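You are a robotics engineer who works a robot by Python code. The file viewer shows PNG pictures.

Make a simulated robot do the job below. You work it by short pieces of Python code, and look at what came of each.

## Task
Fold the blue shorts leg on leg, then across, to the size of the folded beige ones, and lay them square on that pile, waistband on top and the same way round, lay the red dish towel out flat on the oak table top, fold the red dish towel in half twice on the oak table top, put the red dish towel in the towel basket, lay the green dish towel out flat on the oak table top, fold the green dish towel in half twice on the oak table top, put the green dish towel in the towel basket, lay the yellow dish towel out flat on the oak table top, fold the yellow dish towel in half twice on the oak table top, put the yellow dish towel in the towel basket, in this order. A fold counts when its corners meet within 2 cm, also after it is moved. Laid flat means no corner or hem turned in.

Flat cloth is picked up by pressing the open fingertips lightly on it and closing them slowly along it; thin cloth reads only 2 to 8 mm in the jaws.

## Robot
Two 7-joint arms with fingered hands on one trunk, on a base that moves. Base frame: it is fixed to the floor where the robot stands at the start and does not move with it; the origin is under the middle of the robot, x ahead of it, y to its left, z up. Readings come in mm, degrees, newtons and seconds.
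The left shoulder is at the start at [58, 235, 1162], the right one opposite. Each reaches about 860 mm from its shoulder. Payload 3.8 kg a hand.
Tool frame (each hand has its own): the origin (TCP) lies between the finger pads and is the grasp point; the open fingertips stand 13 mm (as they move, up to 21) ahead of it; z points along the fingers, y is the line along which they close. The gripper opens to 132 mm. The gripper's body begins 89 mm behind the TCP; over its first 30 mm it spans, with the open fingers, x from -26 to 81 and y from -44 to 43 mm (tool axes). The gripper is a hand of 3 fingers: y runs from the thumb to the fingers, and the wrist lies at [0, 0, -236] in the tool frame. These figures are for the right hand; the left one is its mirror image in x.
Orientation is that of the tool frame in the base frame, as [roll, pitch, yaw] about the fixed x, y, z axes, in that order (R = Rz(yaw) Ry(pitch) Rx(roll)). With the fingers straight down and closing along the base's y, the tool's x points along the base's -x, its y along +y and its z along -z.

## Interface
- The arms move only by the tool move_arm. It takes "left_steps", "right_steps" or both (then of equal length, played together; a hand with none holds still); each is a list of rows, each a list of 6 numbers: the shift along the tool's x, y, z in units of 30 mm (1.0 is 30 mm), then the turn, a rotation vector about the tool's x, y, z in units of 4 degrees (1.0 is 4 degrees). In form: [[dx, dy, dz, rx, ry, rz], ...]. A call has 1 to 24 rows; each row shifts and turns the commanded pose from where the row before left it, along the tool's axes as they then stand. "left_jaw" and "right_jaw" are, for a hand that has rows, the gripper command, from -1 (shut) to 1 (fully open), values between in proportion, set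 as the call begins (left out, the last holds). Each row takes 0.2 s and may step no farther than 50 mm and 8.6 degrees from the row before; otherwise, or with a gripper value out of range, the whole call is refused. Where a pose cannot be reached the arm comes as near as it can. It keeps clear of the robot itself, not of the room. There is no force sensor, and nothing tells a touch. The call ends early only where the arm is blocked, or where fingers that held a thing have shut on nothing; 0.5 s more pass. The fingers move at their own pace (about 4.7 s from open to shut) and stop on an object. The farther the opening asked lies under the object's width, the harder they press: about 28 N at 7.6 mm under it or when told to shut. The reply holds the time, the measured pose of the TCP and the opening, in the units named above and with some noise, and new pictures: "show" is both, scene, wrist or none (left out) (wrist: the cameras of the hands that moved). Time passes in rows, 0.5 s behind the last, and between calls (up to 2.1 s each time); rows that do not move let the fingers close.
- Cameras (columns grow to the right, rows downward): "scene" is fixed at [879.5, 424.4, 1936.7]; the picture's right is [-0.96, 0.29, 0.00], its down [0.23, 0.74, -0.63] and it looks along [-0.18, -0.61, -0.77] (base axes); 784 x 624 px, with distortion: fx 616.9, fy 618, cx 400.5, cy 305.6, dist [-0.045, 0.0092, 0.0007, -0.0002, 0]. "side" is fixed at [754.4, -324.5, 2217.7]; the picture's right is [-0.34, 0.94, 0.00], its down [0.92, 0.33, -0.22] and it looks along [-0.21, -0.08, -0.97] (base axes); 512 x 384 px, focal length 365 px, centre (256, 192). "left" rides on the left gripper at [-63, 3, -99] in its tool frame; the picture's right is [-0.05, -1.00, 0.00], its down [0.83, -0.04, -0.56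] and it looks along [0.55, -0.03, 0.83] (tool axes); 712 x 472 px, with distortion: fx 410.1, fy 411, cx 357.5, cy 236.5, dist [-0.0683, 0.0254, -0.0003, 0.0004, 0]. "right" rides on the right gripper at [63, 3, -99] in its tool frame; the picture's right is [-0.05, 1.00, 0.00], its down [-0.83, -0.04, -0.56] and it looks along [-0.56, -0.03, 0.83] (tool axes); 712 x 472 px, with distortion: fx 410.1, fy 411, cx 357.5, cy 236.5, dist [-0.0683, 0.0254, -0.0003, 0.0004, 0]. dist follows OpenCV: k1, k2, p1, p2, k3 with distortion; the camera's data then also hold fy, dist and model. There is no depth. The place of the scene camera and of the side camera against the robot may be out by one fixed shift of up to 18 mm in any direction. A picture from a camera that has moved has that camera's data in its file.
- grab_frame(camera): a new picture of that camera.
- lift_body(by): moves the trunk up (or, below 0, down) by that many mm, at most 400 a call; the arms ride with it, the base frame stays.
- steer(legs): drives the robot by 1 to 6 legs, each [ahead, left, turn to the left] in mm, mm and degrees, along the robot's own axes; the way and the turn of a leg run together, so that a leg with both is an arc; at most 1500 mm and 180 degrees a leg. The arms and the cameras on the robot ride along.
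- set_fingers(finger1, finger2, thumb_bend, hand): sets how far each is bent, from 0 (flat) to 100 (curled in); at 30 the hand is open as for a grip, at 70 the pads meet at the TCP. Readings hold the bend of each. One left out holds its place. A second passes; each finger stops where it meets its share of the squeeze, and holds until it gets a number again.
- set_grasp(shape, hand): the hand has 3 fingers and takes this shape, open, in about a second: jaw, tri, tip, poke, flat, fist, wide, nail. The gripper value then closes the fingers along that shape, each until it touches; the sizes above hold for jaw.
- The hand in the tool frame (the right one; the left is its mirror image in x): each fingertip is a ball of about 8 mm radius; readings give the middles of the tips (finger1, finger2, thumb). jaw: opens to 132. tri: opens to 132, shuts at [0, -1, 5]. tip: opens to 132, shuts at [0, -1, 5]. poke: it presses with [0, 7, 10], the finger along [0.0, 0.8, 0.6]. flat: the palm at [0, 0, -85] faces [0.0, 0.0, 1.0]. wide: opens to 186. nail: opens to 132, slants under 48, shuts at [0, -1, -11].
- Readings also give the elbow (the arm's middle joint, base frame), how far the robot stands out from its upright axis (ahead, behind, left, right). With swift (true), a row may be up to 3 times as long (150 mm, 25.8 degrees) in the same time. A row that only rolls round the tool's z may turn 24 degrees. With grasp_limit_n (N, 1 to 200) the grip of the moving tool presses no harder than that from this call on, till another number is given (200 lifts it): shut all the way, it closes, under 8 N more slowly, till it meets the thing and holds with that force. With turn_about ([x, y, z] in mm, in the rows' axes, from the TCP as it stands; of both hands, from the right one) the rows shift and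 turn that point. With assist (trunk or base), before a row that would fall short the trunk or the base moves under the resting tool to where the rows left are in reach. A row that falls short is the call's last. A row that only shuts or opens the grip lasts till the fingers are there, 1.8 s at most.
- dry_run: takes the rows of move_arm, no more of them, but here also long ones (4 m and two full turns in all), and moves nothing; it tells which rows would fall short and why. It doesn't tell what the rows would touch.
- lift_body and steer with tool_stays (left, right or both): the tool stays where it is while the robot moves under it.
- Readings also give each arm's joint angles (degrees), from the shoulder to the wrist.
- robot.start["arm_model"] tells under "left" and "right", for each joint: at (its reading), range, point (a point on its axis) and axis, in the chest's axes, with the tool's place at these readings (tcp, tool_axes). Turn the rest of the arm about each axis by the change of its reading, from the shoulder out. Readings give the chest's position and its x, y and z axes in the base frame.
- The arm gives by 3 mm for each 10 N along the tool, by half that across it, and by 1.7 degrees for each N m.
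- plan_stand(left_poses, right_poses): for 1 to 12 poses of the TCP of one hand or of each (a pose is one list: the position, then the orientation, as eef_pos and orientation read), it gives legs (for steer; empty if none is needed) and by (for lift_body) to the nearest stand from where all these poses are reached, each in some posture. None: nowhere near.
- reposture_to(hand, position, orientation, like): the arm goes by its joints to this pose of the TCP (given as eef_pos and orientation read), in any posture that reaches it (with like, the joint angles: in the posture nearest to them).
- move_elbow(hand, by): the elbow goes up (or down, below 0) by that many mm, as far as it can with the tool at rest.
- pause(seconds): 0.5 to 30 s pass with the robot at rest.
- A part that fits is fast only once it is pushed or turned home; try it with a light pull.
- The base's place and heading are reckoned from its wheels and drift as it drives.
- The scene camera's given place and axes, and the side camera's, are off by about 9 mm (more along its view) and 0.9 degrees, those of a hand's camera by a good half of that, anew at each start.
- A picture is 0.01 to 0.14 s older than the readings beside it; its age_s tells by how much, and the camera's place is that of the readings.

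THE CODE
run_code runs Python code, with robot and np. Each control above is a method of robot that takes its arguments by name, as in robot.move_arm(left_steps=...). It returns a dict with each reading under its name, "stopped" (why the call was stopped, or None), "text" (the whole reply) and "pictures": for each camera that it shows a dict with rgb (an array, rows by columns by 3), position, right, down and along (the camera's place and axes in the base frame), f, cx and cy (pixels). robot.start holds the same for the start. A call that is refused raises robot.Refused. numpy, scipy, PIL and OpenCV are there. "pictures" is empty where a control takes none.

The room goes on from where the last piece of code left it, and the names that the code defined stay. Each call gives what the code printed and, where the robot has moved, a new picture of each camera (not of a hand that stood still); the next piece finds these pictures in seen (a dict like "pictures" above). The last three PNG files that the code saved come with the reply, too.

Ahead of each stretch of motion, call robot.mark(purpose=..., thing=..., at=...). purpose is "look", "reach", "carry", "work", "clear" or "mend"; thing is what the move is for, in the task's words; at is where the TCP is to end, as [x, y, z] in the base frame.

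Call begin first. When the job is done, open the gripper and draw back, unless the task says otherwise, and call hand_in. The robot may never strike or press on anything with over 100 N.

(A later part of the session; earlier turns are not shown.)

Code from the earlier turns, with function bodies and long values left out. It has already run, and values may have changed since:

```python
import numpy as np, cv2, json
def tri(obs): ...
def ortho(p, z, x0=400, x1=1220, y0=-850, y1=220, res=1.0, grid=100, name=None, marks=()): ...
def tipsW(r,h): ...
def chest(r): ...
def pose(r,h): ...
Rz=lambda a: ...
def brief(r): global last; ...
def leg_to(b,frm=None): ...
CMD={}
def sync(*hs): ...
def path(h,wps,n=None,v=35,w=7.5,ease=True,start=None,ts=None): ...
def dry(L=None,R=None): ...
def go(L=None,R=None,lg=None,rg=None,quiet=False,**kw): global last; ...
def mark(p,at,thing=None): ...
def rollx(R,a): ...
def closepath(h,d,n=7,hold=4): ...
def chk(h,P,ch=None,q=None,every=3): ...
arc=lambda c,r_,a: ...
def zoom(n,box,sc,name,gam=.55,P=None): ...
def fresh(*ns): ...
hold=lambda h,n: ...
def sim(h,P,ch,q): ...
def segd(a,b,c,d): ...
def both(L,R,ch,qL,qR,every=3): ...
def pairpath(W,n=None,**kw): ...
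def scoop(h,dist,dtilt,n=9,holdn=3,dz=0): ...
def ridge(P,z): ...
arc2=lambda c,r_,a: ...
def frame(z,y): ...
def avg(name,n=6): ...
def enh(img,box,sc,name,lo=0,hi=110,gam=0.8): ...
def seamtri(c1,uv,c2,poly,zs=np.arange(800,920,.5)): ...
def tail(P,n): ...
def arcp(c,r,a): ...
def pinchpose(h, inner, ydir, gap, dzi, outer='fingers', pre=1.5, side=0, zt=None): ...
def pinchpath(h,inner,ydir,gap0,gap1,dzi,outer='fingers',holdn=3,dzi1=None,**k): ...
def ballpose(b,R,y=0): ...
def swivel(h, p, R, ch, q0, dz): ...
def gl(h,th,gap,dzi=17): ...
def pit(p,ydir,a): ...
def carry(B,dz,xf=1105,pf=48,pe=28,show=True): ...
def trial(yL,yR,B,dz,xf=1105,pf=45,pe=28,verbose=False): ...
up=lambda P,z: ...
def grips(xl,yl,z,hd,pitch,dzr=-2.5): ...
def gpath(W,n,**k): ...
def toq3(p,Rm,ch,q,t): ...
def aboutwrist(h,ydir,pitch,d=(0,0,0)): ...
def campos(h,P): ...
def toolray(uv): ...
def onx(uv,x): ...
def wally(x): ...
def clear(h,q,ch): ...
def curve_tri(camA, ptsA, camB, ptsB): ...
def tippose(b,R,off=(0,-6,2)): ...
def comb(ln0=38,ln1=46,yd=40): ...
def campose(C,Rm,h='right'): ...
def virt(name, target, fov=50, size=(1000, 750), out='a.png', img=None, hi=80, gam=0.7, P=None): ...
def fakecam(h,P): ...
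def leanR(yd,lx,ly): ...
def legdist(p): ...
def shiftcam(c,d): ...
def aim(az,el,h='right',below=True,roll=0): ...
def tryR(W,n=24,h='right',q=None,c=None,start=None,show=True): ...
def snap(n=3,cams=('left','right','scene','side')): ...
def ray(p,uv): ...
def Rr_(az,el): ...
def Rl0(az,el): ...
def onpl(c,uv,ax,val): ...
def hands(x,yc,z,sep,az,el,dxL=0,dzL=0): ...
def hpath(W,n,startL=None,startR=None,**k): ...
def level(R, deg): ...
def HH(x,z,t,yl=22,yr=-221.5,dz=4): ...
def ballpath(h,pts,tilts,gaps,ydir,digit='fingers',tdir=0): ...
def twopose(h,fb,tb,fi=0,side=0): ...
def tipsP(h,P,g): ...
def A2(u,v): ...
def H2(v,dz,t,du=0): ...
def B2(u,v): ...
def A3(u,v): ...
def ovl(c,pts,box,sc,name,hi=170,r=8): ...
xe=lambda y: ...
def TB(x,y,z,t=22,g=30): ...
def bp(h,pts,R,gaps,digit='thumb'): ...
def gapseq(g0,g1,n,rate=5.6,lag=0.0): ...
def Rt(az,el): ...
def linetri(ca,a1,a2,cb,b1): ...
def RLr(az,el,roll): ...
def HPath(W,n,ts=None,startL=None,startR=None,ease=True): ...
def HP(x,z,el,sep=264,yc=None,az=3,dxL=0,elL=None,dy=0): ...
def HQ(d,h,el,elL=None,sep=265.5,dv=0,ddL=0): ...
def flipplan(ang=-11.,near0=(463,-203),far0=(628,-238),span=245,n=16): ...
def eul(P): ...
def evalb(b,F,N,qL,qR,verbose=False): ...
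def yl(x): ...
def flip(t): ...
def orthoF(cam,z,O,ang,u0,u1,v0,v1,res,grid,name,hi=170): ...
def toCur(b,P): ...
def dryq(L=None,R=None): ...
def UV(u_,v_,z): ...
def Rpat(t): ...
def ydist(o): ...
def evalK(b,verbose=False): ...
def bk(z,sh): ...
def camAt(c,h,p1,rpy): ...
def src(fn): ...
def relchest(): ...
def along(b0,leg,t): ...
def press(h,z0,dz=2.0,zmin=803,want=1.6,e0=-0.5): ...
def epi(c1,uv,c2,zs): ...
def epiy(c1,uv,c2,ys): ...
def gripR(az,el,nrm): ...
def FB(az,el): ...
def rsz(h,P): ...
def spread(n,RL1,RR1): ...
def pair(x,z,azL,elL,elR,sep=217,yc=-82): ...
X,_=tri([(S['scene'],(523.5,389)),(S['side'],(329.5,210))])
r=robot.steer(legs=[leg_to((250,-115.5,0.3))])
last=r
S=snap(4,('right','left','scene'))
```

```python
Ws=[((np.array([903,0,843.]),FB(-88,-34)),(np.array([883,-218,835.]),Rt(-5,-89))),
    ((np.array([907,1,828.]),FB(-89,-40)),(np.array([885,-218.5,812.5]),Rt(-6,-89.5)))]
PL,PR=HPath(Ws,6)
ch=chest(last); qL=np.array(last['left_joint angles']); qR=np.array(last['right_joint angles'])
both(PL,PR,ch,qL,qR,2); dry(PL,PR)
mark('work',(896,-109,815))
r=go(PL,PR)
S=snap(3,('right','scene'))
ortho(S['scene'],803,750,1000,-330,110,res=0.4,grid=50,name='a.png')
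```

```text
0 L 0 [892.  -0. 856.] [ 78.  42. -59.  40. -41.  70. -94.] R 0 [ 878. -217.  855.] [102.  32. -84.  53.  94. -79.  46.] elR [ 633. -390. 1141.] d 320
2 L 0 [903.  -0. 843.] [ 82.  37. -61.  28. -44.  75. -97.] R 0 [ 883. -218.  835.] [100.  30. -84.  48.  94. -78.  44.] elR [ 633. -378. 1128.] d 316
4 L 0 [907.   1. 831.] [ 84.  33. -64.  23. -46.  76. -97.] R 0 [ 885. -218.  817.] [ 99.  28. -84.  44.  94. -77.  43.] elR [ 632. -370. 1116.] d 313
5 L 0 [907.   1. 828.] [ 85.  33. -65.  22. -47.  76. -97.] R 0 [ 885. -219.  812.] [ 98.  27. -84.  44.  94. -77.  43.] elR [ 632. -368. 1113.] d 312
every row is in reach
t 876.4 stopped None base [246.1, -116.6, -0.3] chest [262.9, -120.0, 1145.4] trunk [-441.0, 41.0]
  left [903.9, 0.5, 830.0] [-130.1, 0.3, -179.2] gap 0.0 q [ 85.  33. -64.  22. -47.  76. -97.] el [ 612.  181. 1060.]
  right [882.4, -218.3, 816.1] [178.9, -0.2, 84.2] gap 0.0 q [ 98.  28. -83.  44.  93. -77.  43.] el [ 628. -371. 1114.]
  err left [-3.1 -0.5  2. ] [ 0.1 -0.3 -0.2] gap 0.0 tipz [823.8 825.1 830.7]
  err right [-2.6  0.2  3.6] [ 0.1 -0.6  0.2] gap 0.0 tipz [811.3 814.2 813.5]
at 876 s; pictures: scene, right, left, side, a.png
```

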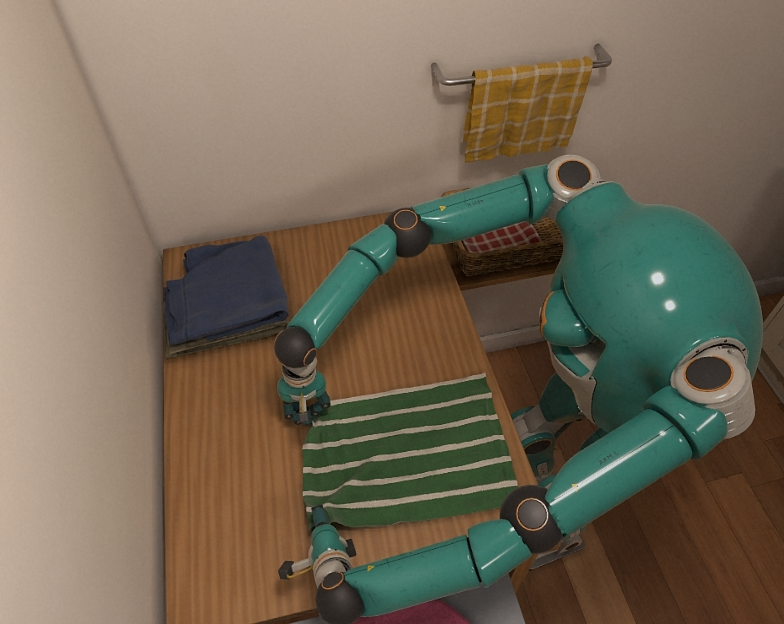

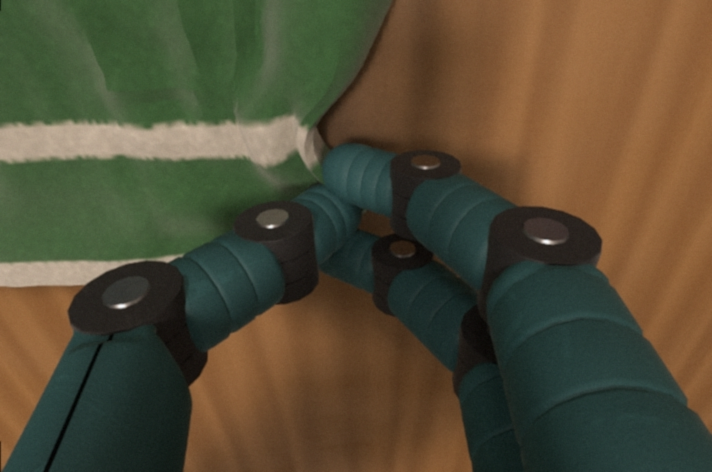

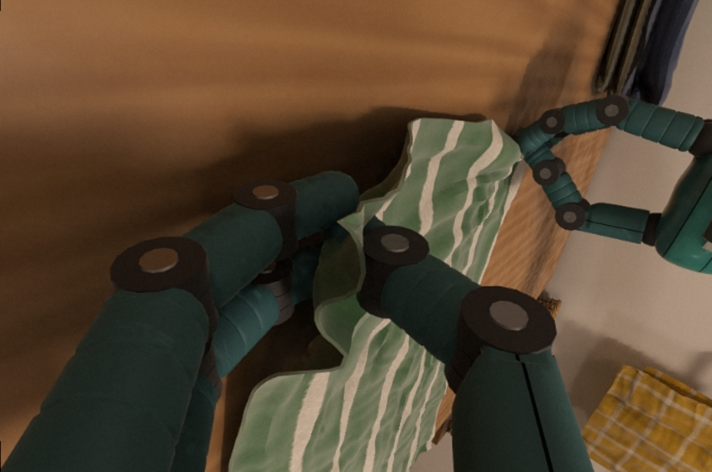

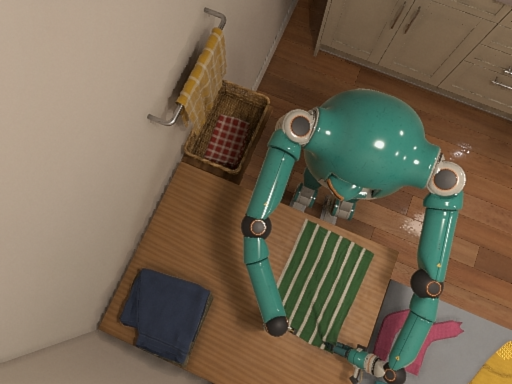

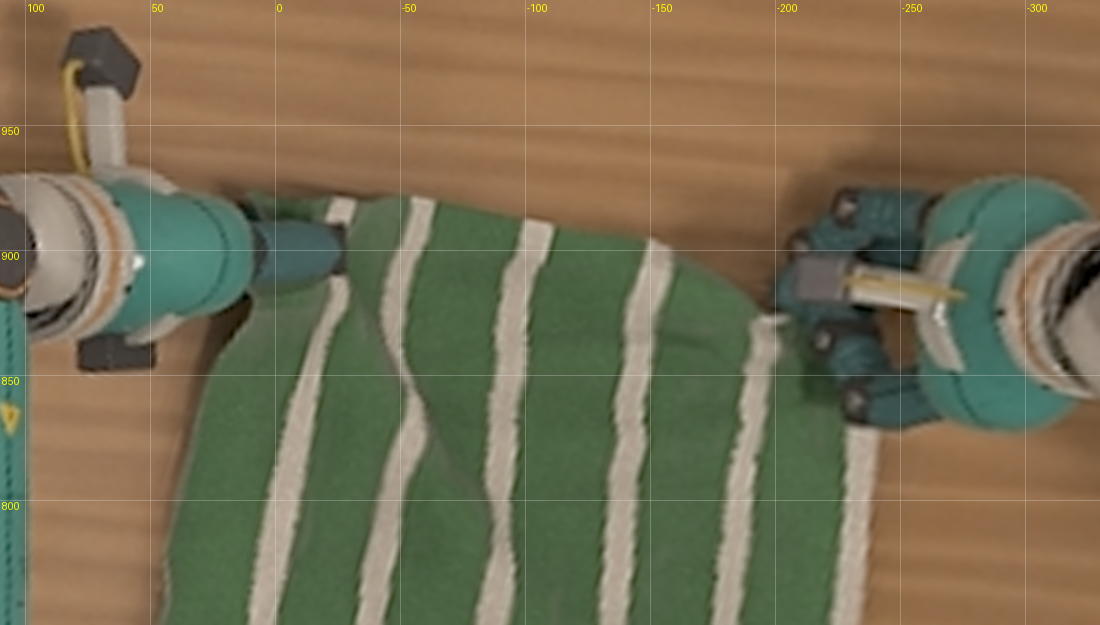

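```python
pl,Rl=CMD['left']; pr,Rr=CMD['right']
n=12
gL=gapseq(-6,20,n,lag=0.3); gR=gapseq(-10,30,n,lag=0.3)
fb=pl+Rl@np.array([0,4,5.]); tb=pr+Rr@np.array([0,-5,4.])
tt=np.clip((np.arange(1,n+1)-3)/9,0,1)
ptsL=[fb+np.array([2*t,58*t**1.3,-8*min(1,1.6*t)]) for t in tt]
RsL=[FB(-89,-40-16*min(1,1.6*t)) for t in tt]
PL=bp('left',ptsL,RsL,gL,digit='fingers')
PR=bp('right',[tb+np.array([3*(i+1)/n,-2*(i+1)/n,-0.3]) for i in range(n)],Rr,gR,digit='thumb')
print([np.round(p) .tolist() for p,_ in PL]); print([np.round(p).tolist() for p,_ in PR])
both(PL,PR,chest(last),np.array(last['left_joint angles']),np.array(last['right_joint angles']),4); dry(PL,PR)
mark('clear',PL[-1][0])
r=go(PL,PR,lg=20,rg=30)
S=snap(3,('right','scene','left'))
ortho(S['scene'],803,750,1000,-330,110,res=0.4,grid=50,name='a.png')
```

```text
[[907.0, -1.0, 830.0], [907.0, -3.0, 832.0], [907.0, -5.0, 835.0], [907.0, -4.0, 835.0], [908.0, -2.0, 835.0], [908.0, 3.0, 833.0], [908.0, 9.0, 831.0], [908.0, 15.0, 829.0], [909.0, 21.0, 828.0], [909.0, 29.0, 828.0], [909.0, 37.0, 828.0], [909.0, 45.0, 828.0]]
[[886.0, -219.0, 813.0], [889.0, -219.0, 813.0], [892.0, -220.0, 813.0], [895.0, -220.0, 813.0], [898.0, -221.0, 813.0], [901.0, -221.0, 813.0], [904.0, -221.0, 813.0], [905.0, -222.0, 813.0], [905.0, -222.0, 813.0], [906.0, -222.0, 813.0], [906.0, -222.0, 813.0], [906.0, -222.0, 813.0]]
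0 L 0 [907.  -1. 830.] [  87.   29.  -64.   14.  -47.   79. -100.] R 0 [ 886. -219.  813.] [ 98.  26. -83.  41.  94. -77.  41.] elR [ 628. -362. 1111.] d 309
4 L 0 [908.  -2. 835.] [ 87.  34. -68.  27. -51.  74. -91.] R 0 [ 898. -221.  813.] [ 98.  22. -83.  32.  94. -78.  36.] elR [ 627. -339. 1107.] d 306
8 L 0 [909.  21. 828.] [ 89.  36. -73.  31. -57.  72. -85.] R 0 [ 905. -222.  813.] [ 99.  18. -82.  22.  95. -78.  30.] elR [ 624. -315. 1104.] d 326
11 L 0 [909.  45. 828.] [ 89.  37. -73.  29. -56.  74. -88.] R 0 [ 906. -222.  813.] [ 99.  17. -82.  21.  95. -79.  30.] elR [ 624. -312. 1104.] d 346
every row is in reach
t 879.1 stopped None base [246.1, -116.6, -0.3] chest [263.3, -119.9, 1145.3] trunk [-441.0, 41.0]
  left [906.7, 44.5, 830.0] [-146.0, 0.2, -179.2] gap 20.7 q [ 89.  39. -73.  32. -57.  73. -87.] el [ 613.  205. 1088.]
  right [904.1, -221.8, 815.1] [179.5, 0.1, 84.2] gap 31.2 q [ 99.  19. -82.  24.  94. -79.  31.] el [ 625. -321. 1105.]
  err left [-2.5 -0.6  2.2] [ 0.  -0.2 -0.2] gap 20.7 tipz [815.4 815.9 836.9]
  err right [-2.1  0.6  2.1] [-0.1  0.   0.2] gap 31.2 tipz [809.4 810.4 810.7]
at 879 s; pictures: scene, right, left, side, a.png
```

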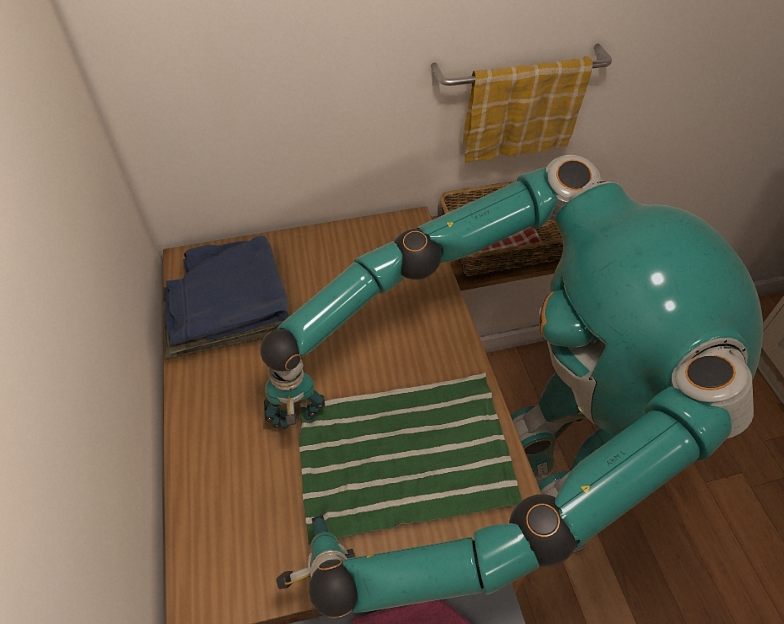

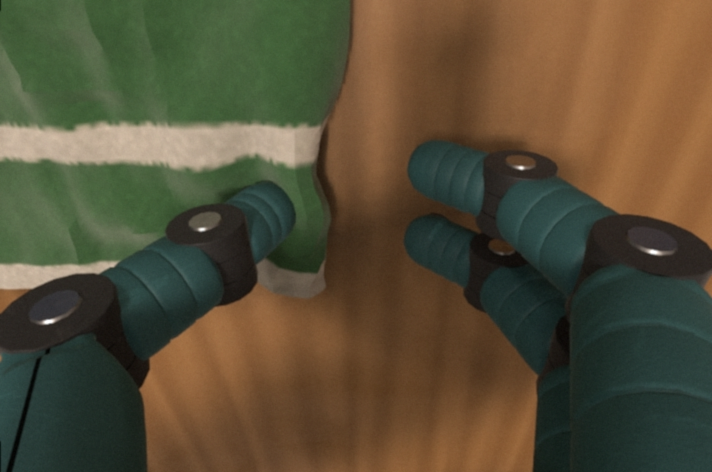

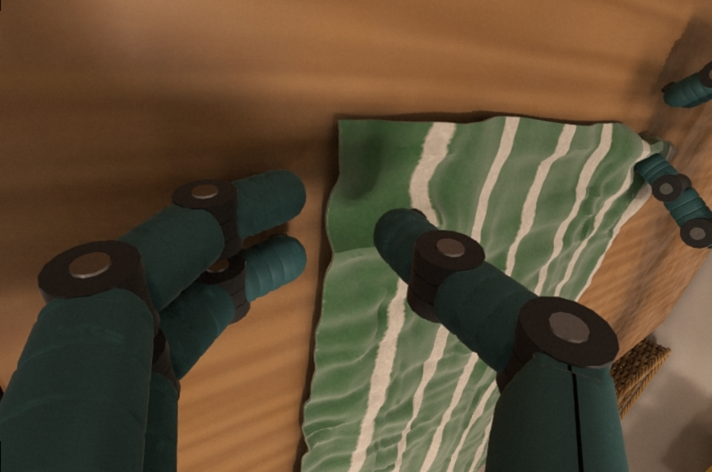

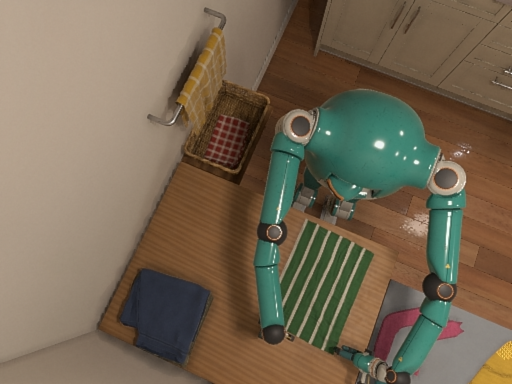

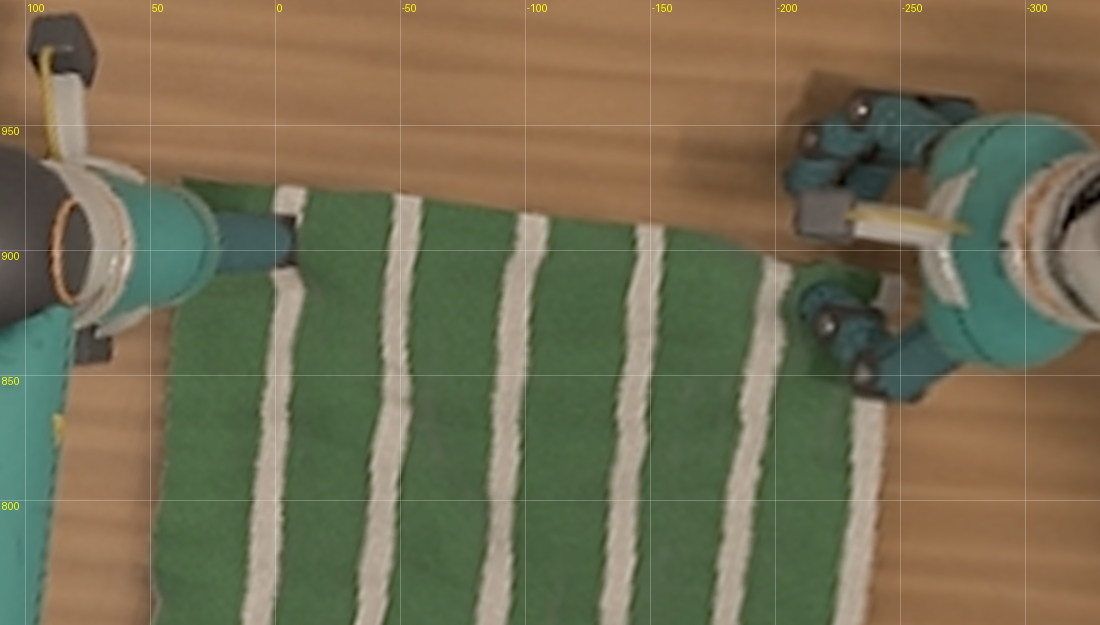

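```python
enh(S['right']['rgb'],(220,90,400,320),5,'a.png',lo=0,hi=130,gam=0.7)
enh(S['left']['rgb'],(590,95,712,205),9,'b.png',lo=0,hi=170,gam=0.7)
ortho(S['right'],803,850,940,-270,-160,res=0.1,grid=10,name='c.png')
print(tipsW(last,'right'))
```

```text
[[ 928.2 -211.4  809.4]
 [ 925.7 -236.3  810.4]
 [ 880.  -219.9  810.7]]
at 879 s; pictures: a.png, b.png, c.png
```

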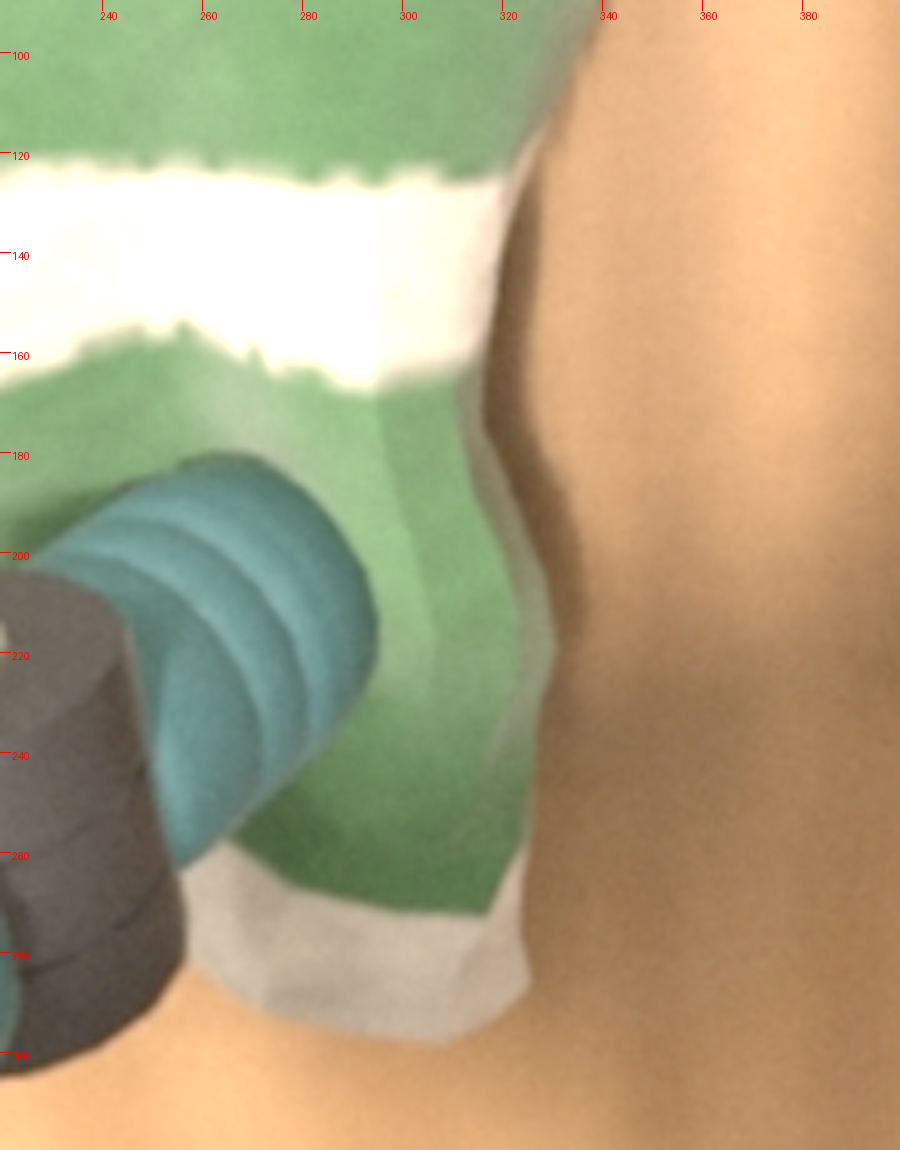

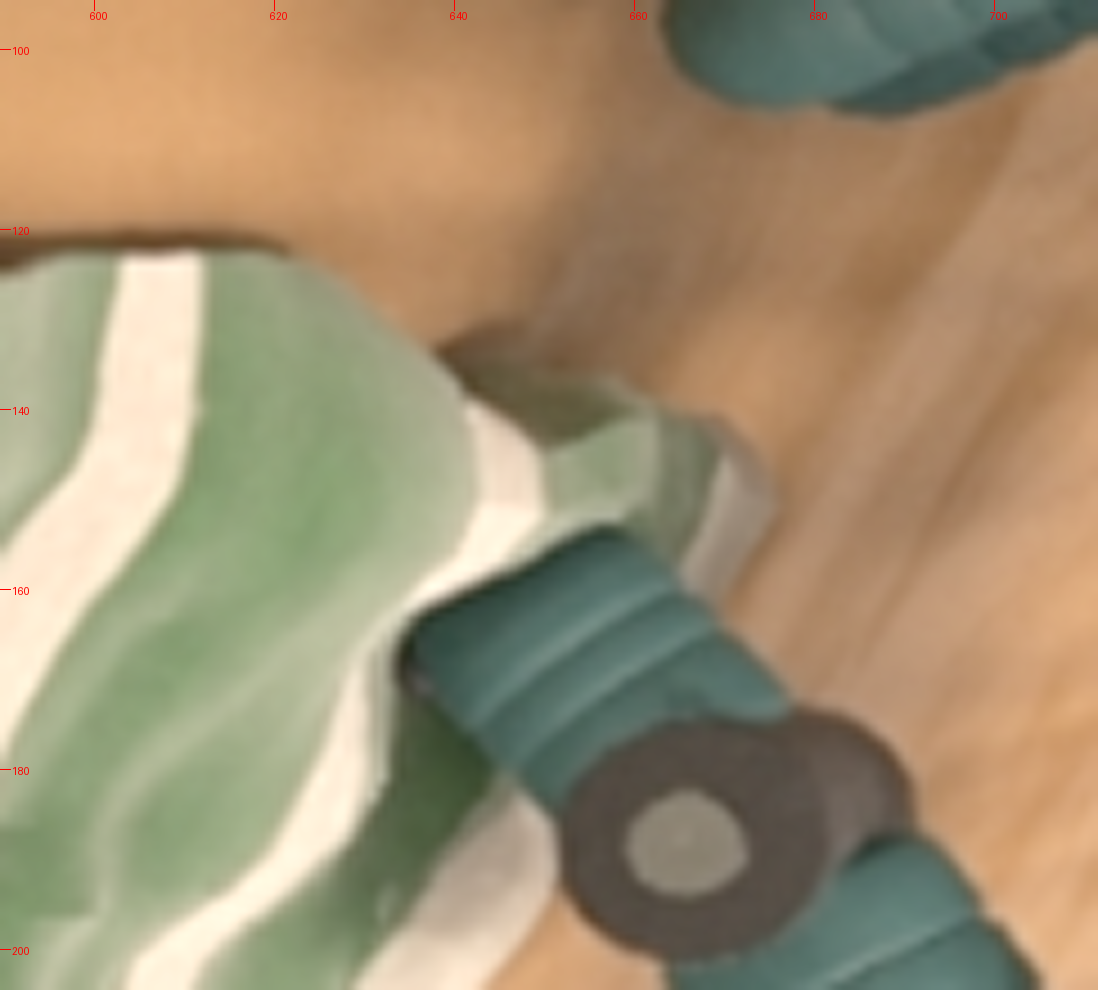

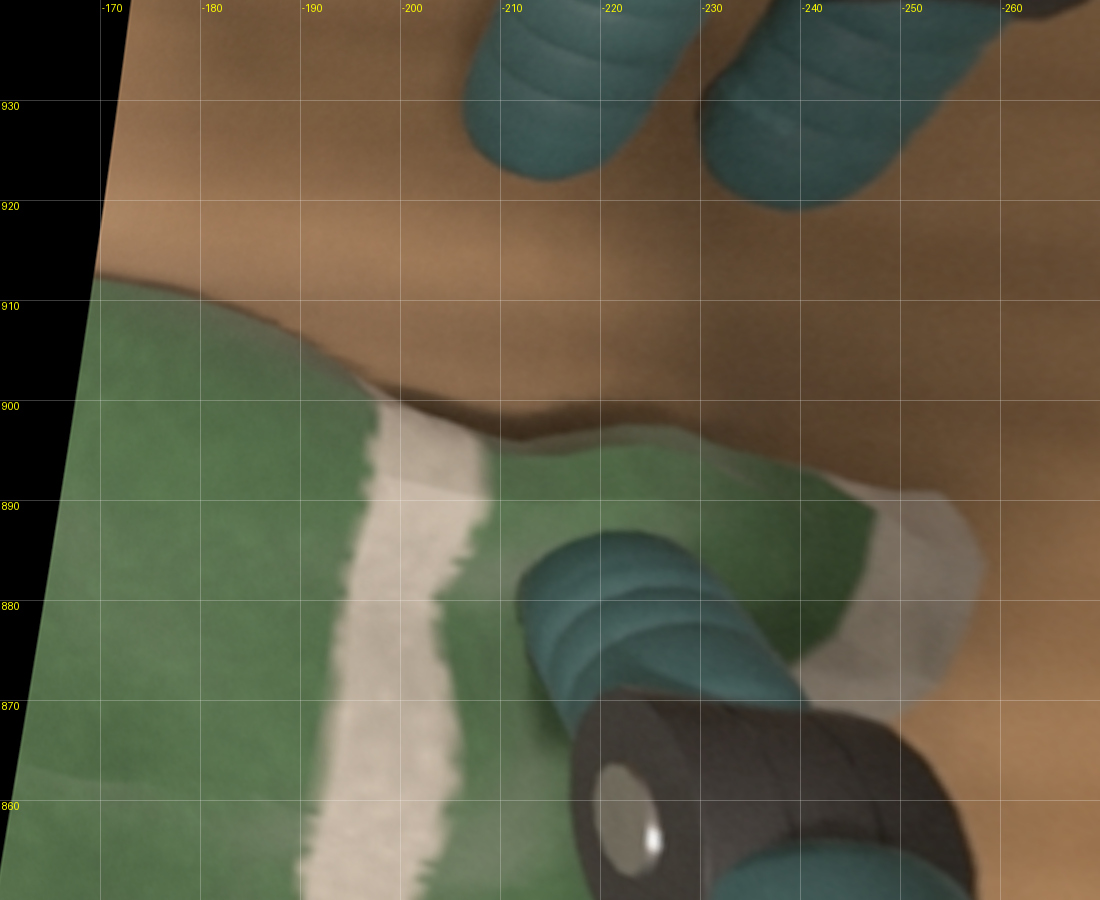

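```python
ch=chest(last); qL=np.array(last['left_joint angles']); qR=np.array(last['right_joint angles'])
pl,Rl=CMD['left']; pr,Rr=CMD['right']
RgL=Rl0(-6,-89)
PL=path('left',[((905,40,862),FB(-89,-70)@Rz(20)),((900,22,868),RgL)],n=15)
PR=path('right',[((900,-222,840),Rr),((893,-226,862),Rt(-6,-88))],n=15)
both(PL,PR,ch,qL,qR,3); print(rsz('left',PL))
ext=[(np.array([912,18.5,813.]),RgL),(np.array([925,17,813.]),RgL)]
for o_ in sim('left',PL+ext,ch,qL)[-3:]: print(round(o_[0],1),np.round(o_[1]))
dry(PL+ext,None)
```

```text
0 L 0 [908.  44. 834.] [ 90.  38. -74.  32. -58.  74. -88.] R 0 [ 906. -222.  815.] [ 99.  18. -82.  23.  94. -79.  31.] elR [ 625. -317. 1105.] d 341
3 L 0 [905.  40. 862.] [ 96.  41. -79.  42. -67.  74. -93.] R 0 [ 904. -222.  826.] [100.  21. -82.  28.  94. -79.  33.] elR [ 627. -330. 1112.] d 314
6 L 0 [903.  35. 865.] [  99.   36.  -81.   37.  -70.   79. -113.] R 0 [ 901. -222.  836.] [100.  23. -82.  32.  94. -80.  36.] elR [ 629. -341. 1120.] d 300
9 L 0 [901.  30. 867.] [ 101.   33.  -83.   36.  -74.   81. -131.] R 0 [ 898. -222.  847.] [101.  26. -82.  38.  94. -80.  39.] elR [ 630. -355. 1127.] d 281
12 L 0 [900.  25. 868.] [ 102.   33.  -85.   41.  -79.   81. -147.] R 0 [ 895. -225.  857.] [101.  29. -82.  43.  94. -80.  41.] elR [ 630. -370. 1135.] d 259
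14 L 0 [900.  22. 868.] [ 103.   34.  -86.   44.  -81.   80. -154.] R 0 [ 893. -226.  862.] [102.  30. -82.  46.  94. -80.  43.] elR [ 630. -377. 1139.] d 248
([7, 14, 11, 4, 2, 2, 2, 2, 2, 2, 2, 2, 2, 2, 1], [3.7, 7.4, 7.4, 7.3, 7.4, 7.4, 7.4, 7.4, 7.4, 7.4, 7.4, 7.4, 7.4, 7.4, 3.7])
0.0 [ 103.   34.  -86.   44.  -81.   80. -154.]
0.2 [  98.   24.  -86.   28.  -82.   77. -162.]
3.9 [  99.   16.  -85.   11.  -81.   77. -171.]
every row is in reach
at 879 s; pictures: scene, side
```

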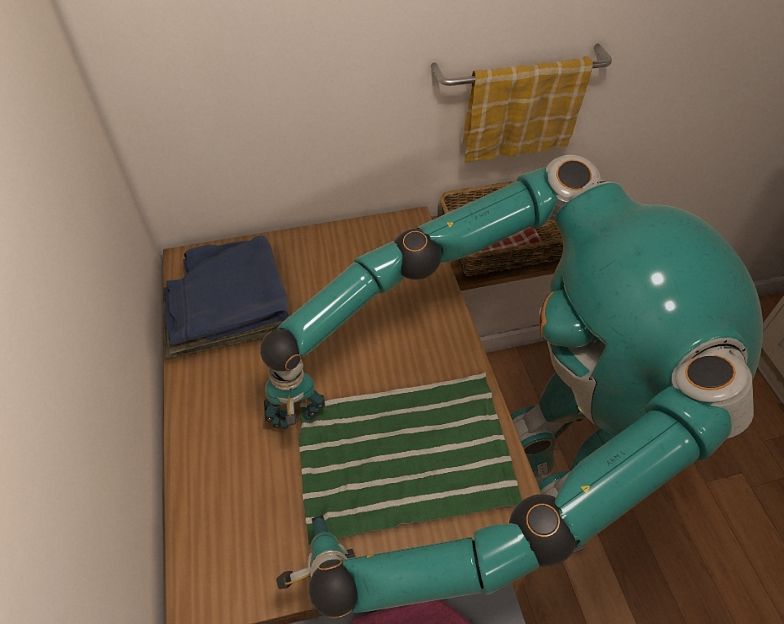

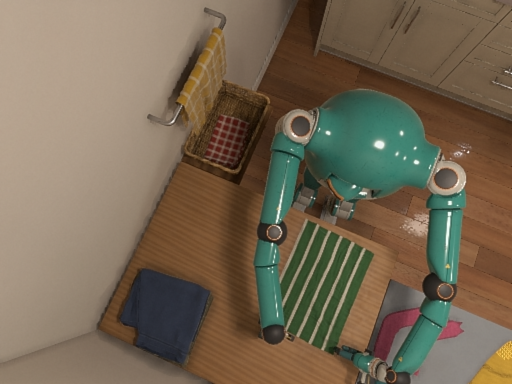

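```python
mark('clear',(900,22,868))
r=go(PL,PR,lg=28)
r=robot.pause(seconds=1.0); last=r
S=snap(4,('right','scene','left','side'))
ortho(S['scene'],803,430,1000,-330,130,res=0.5,grid=50,name='a.png')
ortho(S['left'],803,850,960,-40,70,res=0.11,grid=10,name='b.png')
ortho(S['right'],803,840,940,-280,-170,res=0.11,grid=10,name='c.png')
```

```text
t 882.6 stopped None base [246.1, -116.6, -0.3] chest [263.2, -120.3, 1144.6] trunk [-441.0, 41.0]
  left [896.9, 21.7, 870.3] [178.9, 0.0, 83.9] gap 28.1 q [ 102.   35.  -85.   47.  -82.   80. -153.] el [ 630.  160. 1148.]
  right [890.3, -225.5, 864.0] [177.9, 0.0, 83.7] gap 31.2 q [102.  31. -84.  48.  95. -80.  44.] el [ 630. -381. 1143.]
  err left [-3.1 -0.3  2.3] [-0.  -0.1 -0.1] gap 28.1 tipz [865.5 865.7 866.5]
  err right [-2.7  0.5  2. ] [-0.  -0.1 -0.3] gap 31.2 tipz [858.9 859.9 858.9]
at 884 s; pictures: scene, right, left, side, a.png, b.png, c.png
```

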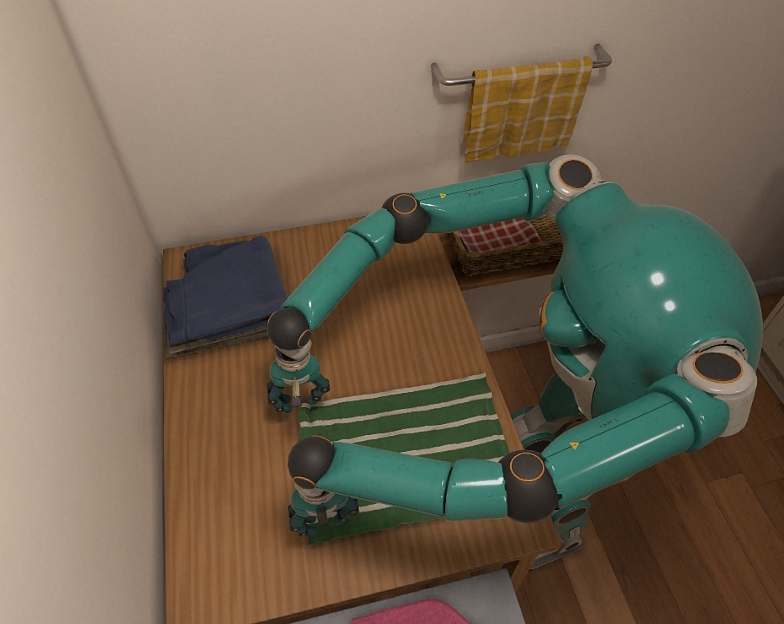

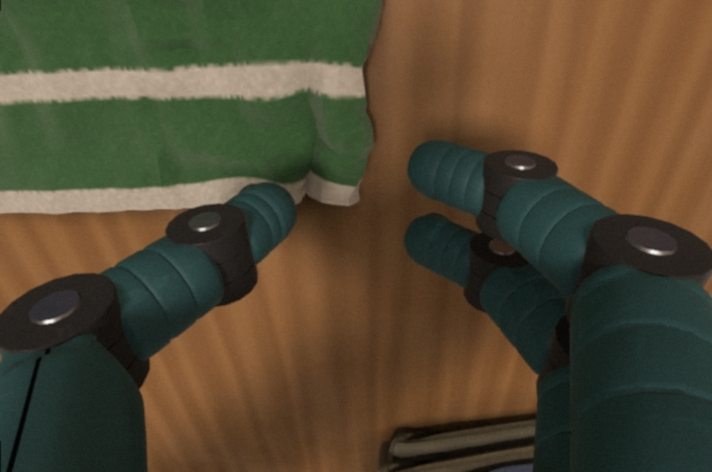

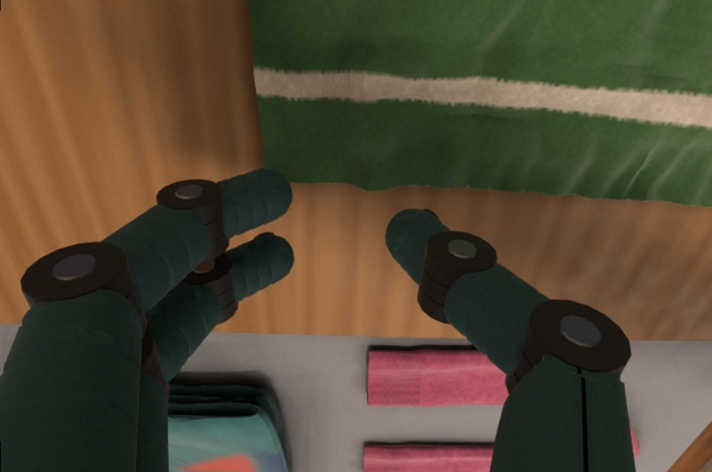

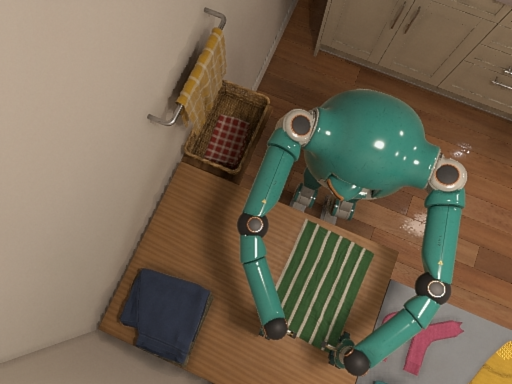

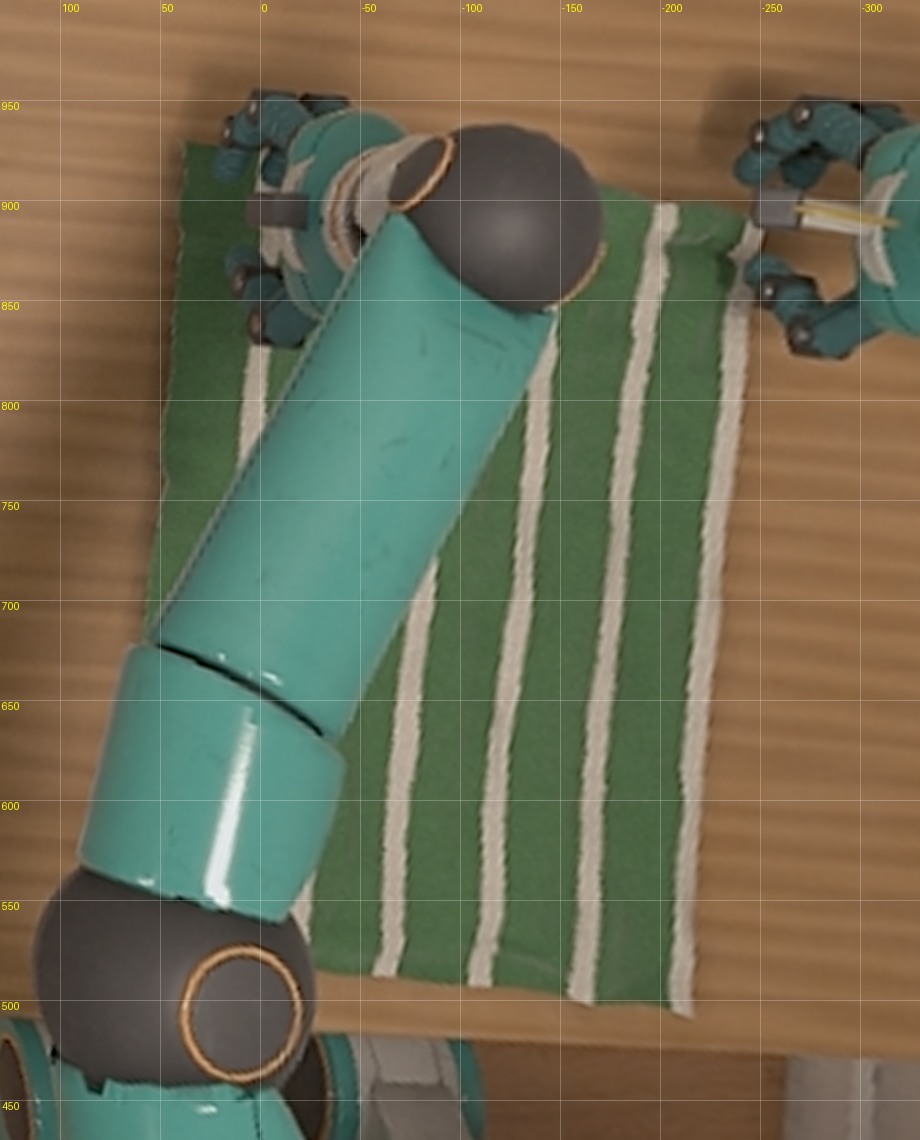

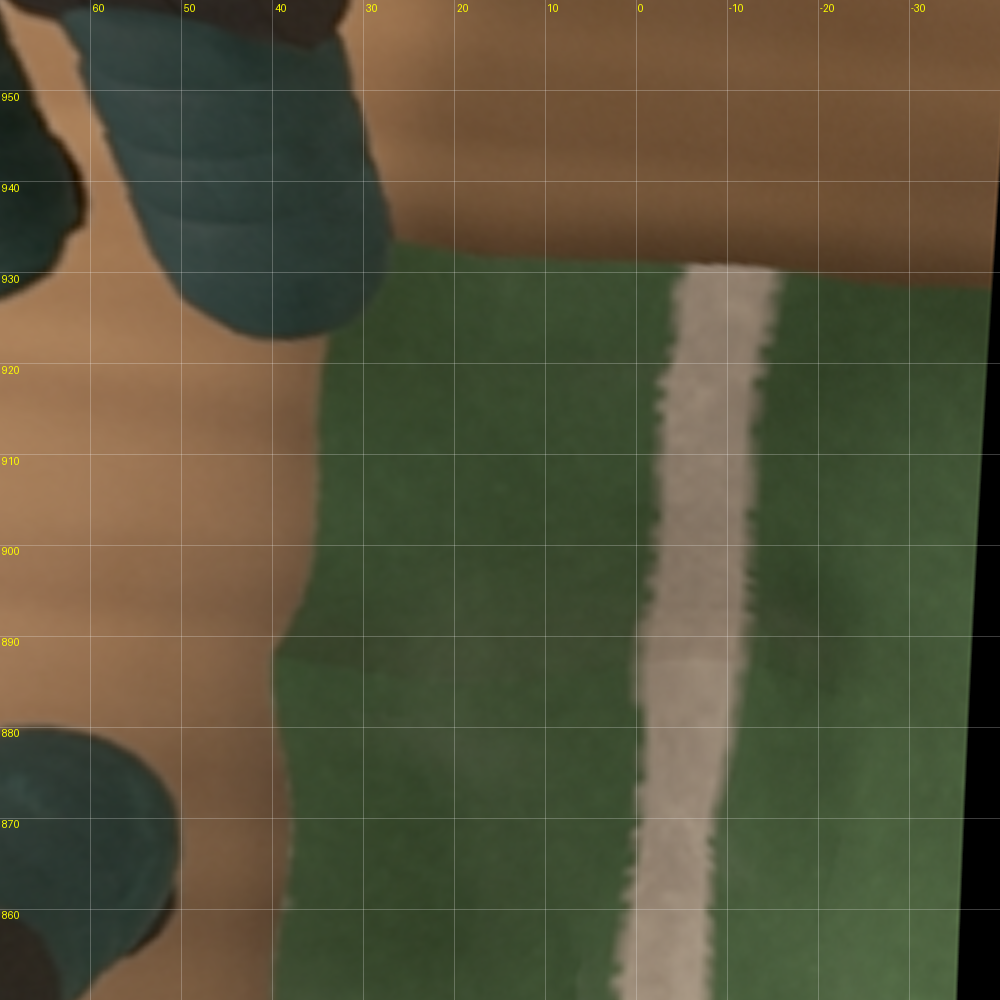

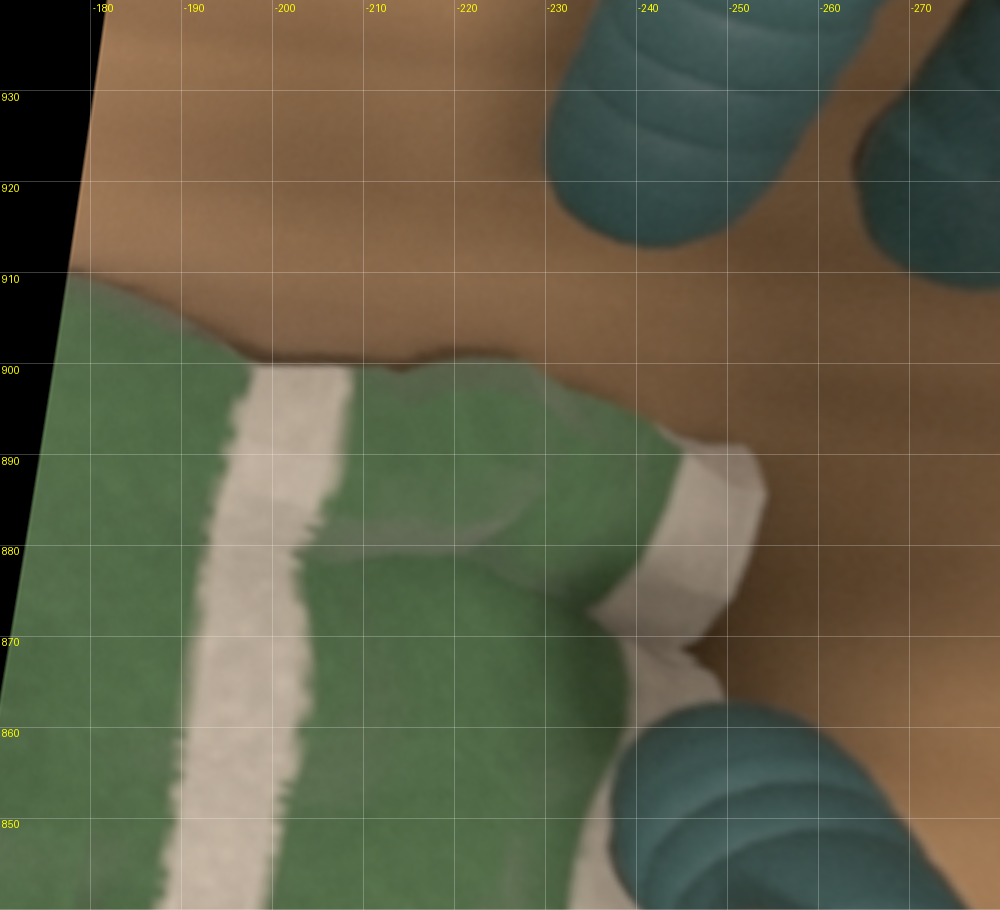

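```python
def press2(zs,e0,want=1.8,dz=2.0,zmin={'left':808,'right':803},maxit=6):
    z=dict(zs); done={h:False for h in z}
    for it in range(maxit):
        P={h:[(np.array([CMD[h][0][0],CMD[h][0][1],z[h]]),CMD[h][1])] for h in z}
        go(P.get('left'),P.get('right'),quiet=True)
        for h in z:
            e=pose(last,h)[0][2]-z[h]-e0[h]
            print(h,round(z[h],1),'preload',round(e,2),'tipz',tipsW(last,h)[:,2].round(1))
            if e>=want-0.3 or z[h]<=zmin[h]: done[h]=True
            else: z[h]-= dz if e<0.5 else (want-e)*1.25
        if all(done.values()): break
TH='green dish towel'
mark('reach',(917,16,815))
RgL=Rl0(-5,-89.3); RgR=Rt(-6,-89.3)
PL=path('left',[((912,18,840),RgL),((920,16.3,819),RgL)],n=5)
PR=path('right',[((890,-228,838),RgR),((889,-230,815),RgR)],n=5)
dry(PL,PR)
r=go(PL,PR,lg=24,rg=27)
e0={h:pose(last,h)[0][2]-CMD[h][0][2] for h in ('left','right')}; print(e0)
print(tipsW(last,'left'),tipsW(last,'right'))
```

```text
every row is in reach
t 884.9 stopped None base [246.1, -116.6, -0.3] chest [263.2, -120.6, 1144.6] trunk [-441.0, 41.0]
  left [917.0, 16.1, 821.3] [179.4, 0.1, 85.0] gap 23.4 q [  99.   20.  -84.   19.  -82.   79. -166.] el [ 628.   85. 1108.]
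  right [886.5, -229.6, 816.4] [179.2, -0.2, 84.0] gap 26.9 q [ 98.  28. -83.  44.  94. -77.  41.] el [ 628. -374. 1114.]
  err left [-3.  -0.2  2.3] [-0.1  0.1 -0. ] gap 23.4 tipz [815.8 816.5 817.1]
  err right [-2.5  0.4  1.4] [ 0.2 -0.1 -0. ] gap 26.9 tipz [811.3 809.9 812.5]
{'left': np.float64(2.299999999999841), 'right': np.float64(1.3999999999999773)}
[[935.9   2.7 815.8]
 [938.2  25.7 816.5]
 [896.4  18.1 817.1]] [[ 909.3 -219.6  811.3]
 [ 907.4 -243.2  809.9]
 [ 863.4 -226.7  812.5]]
at 885 s; pictures: scene, right, left, side
```

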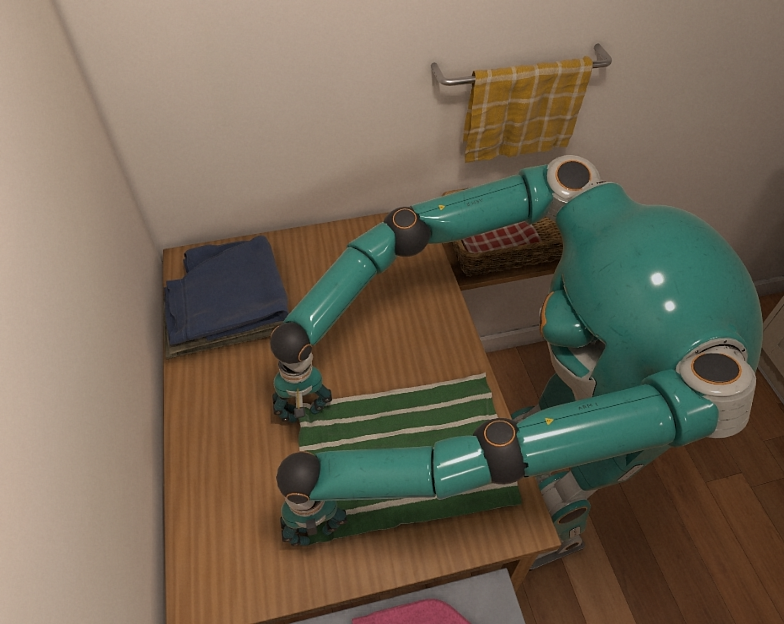

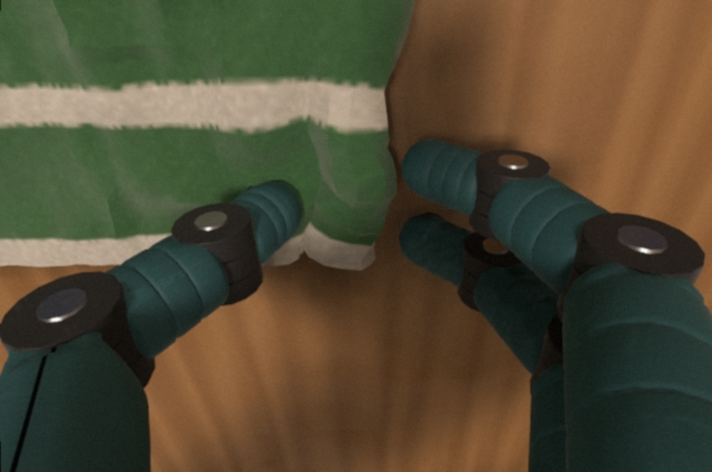

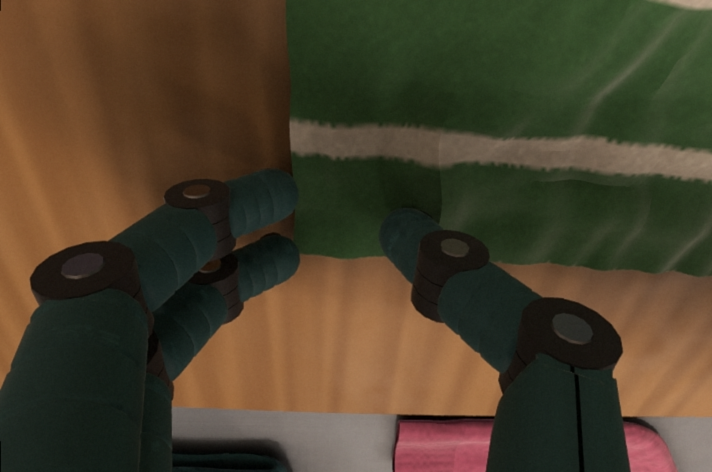

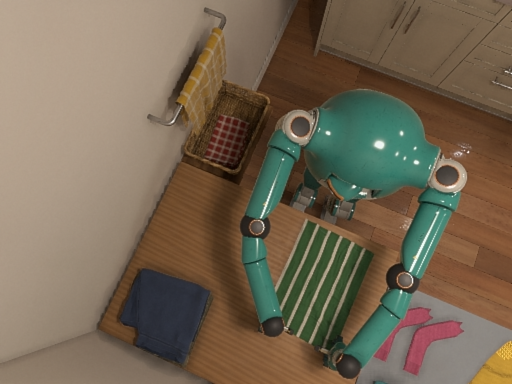

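```python
_go=go
def press2(zs,e0,Rs=None,want=1.8,dz=2.0,zmin={'left':807,'right':802},maxit=6):
    z=dict(zs); done={h:False for h in z}
    for it in range(maxit):
        P={h:[(np.array([CMD[h][0][0],CMD[h][0][1],z[h]]),(Rs or {}).get(h,CMD[h][1]))] for h in z}
        go(P.get('left'),P.get('right'),quiet=True)
        for h in z:
            e=pose(last,h)[0][2]-z[h]-e0[h]
            print(h,round(z[h],1),'preload',round(e,2),'tipz',tipsW(last,h)[:,2].round(1))
            if e>=want-0.35 or z[h]<=zmin[h]: done[h]=True
            else: z[h]-= dz if e<0.5 else (want-e)*1.25
        if all(done.values()): break
press2({'left':812.5,'right':808.5},e0,Rs={'left':Rl0(-5,-88.2),'right':Rt(-6,-88)})
```

```text
err left [-3.1  0.2  4. ] [ 0.2  0.1 -0.1] gap 23.8 tipz [811.4 812.1 811.9]
  err right [-3.5  0.5  3.2] [-0.1 -0.3  0.1] gap 26.9 tipz [807.1 805.8 807.6]
left 812.5 preload 1.7 tipz [811.4 812.1 811.9]
right 808.5 preload 1.8 tipz [807.1 805.8 807.6]
at 885 s; pictures: scene, right, left, side
```

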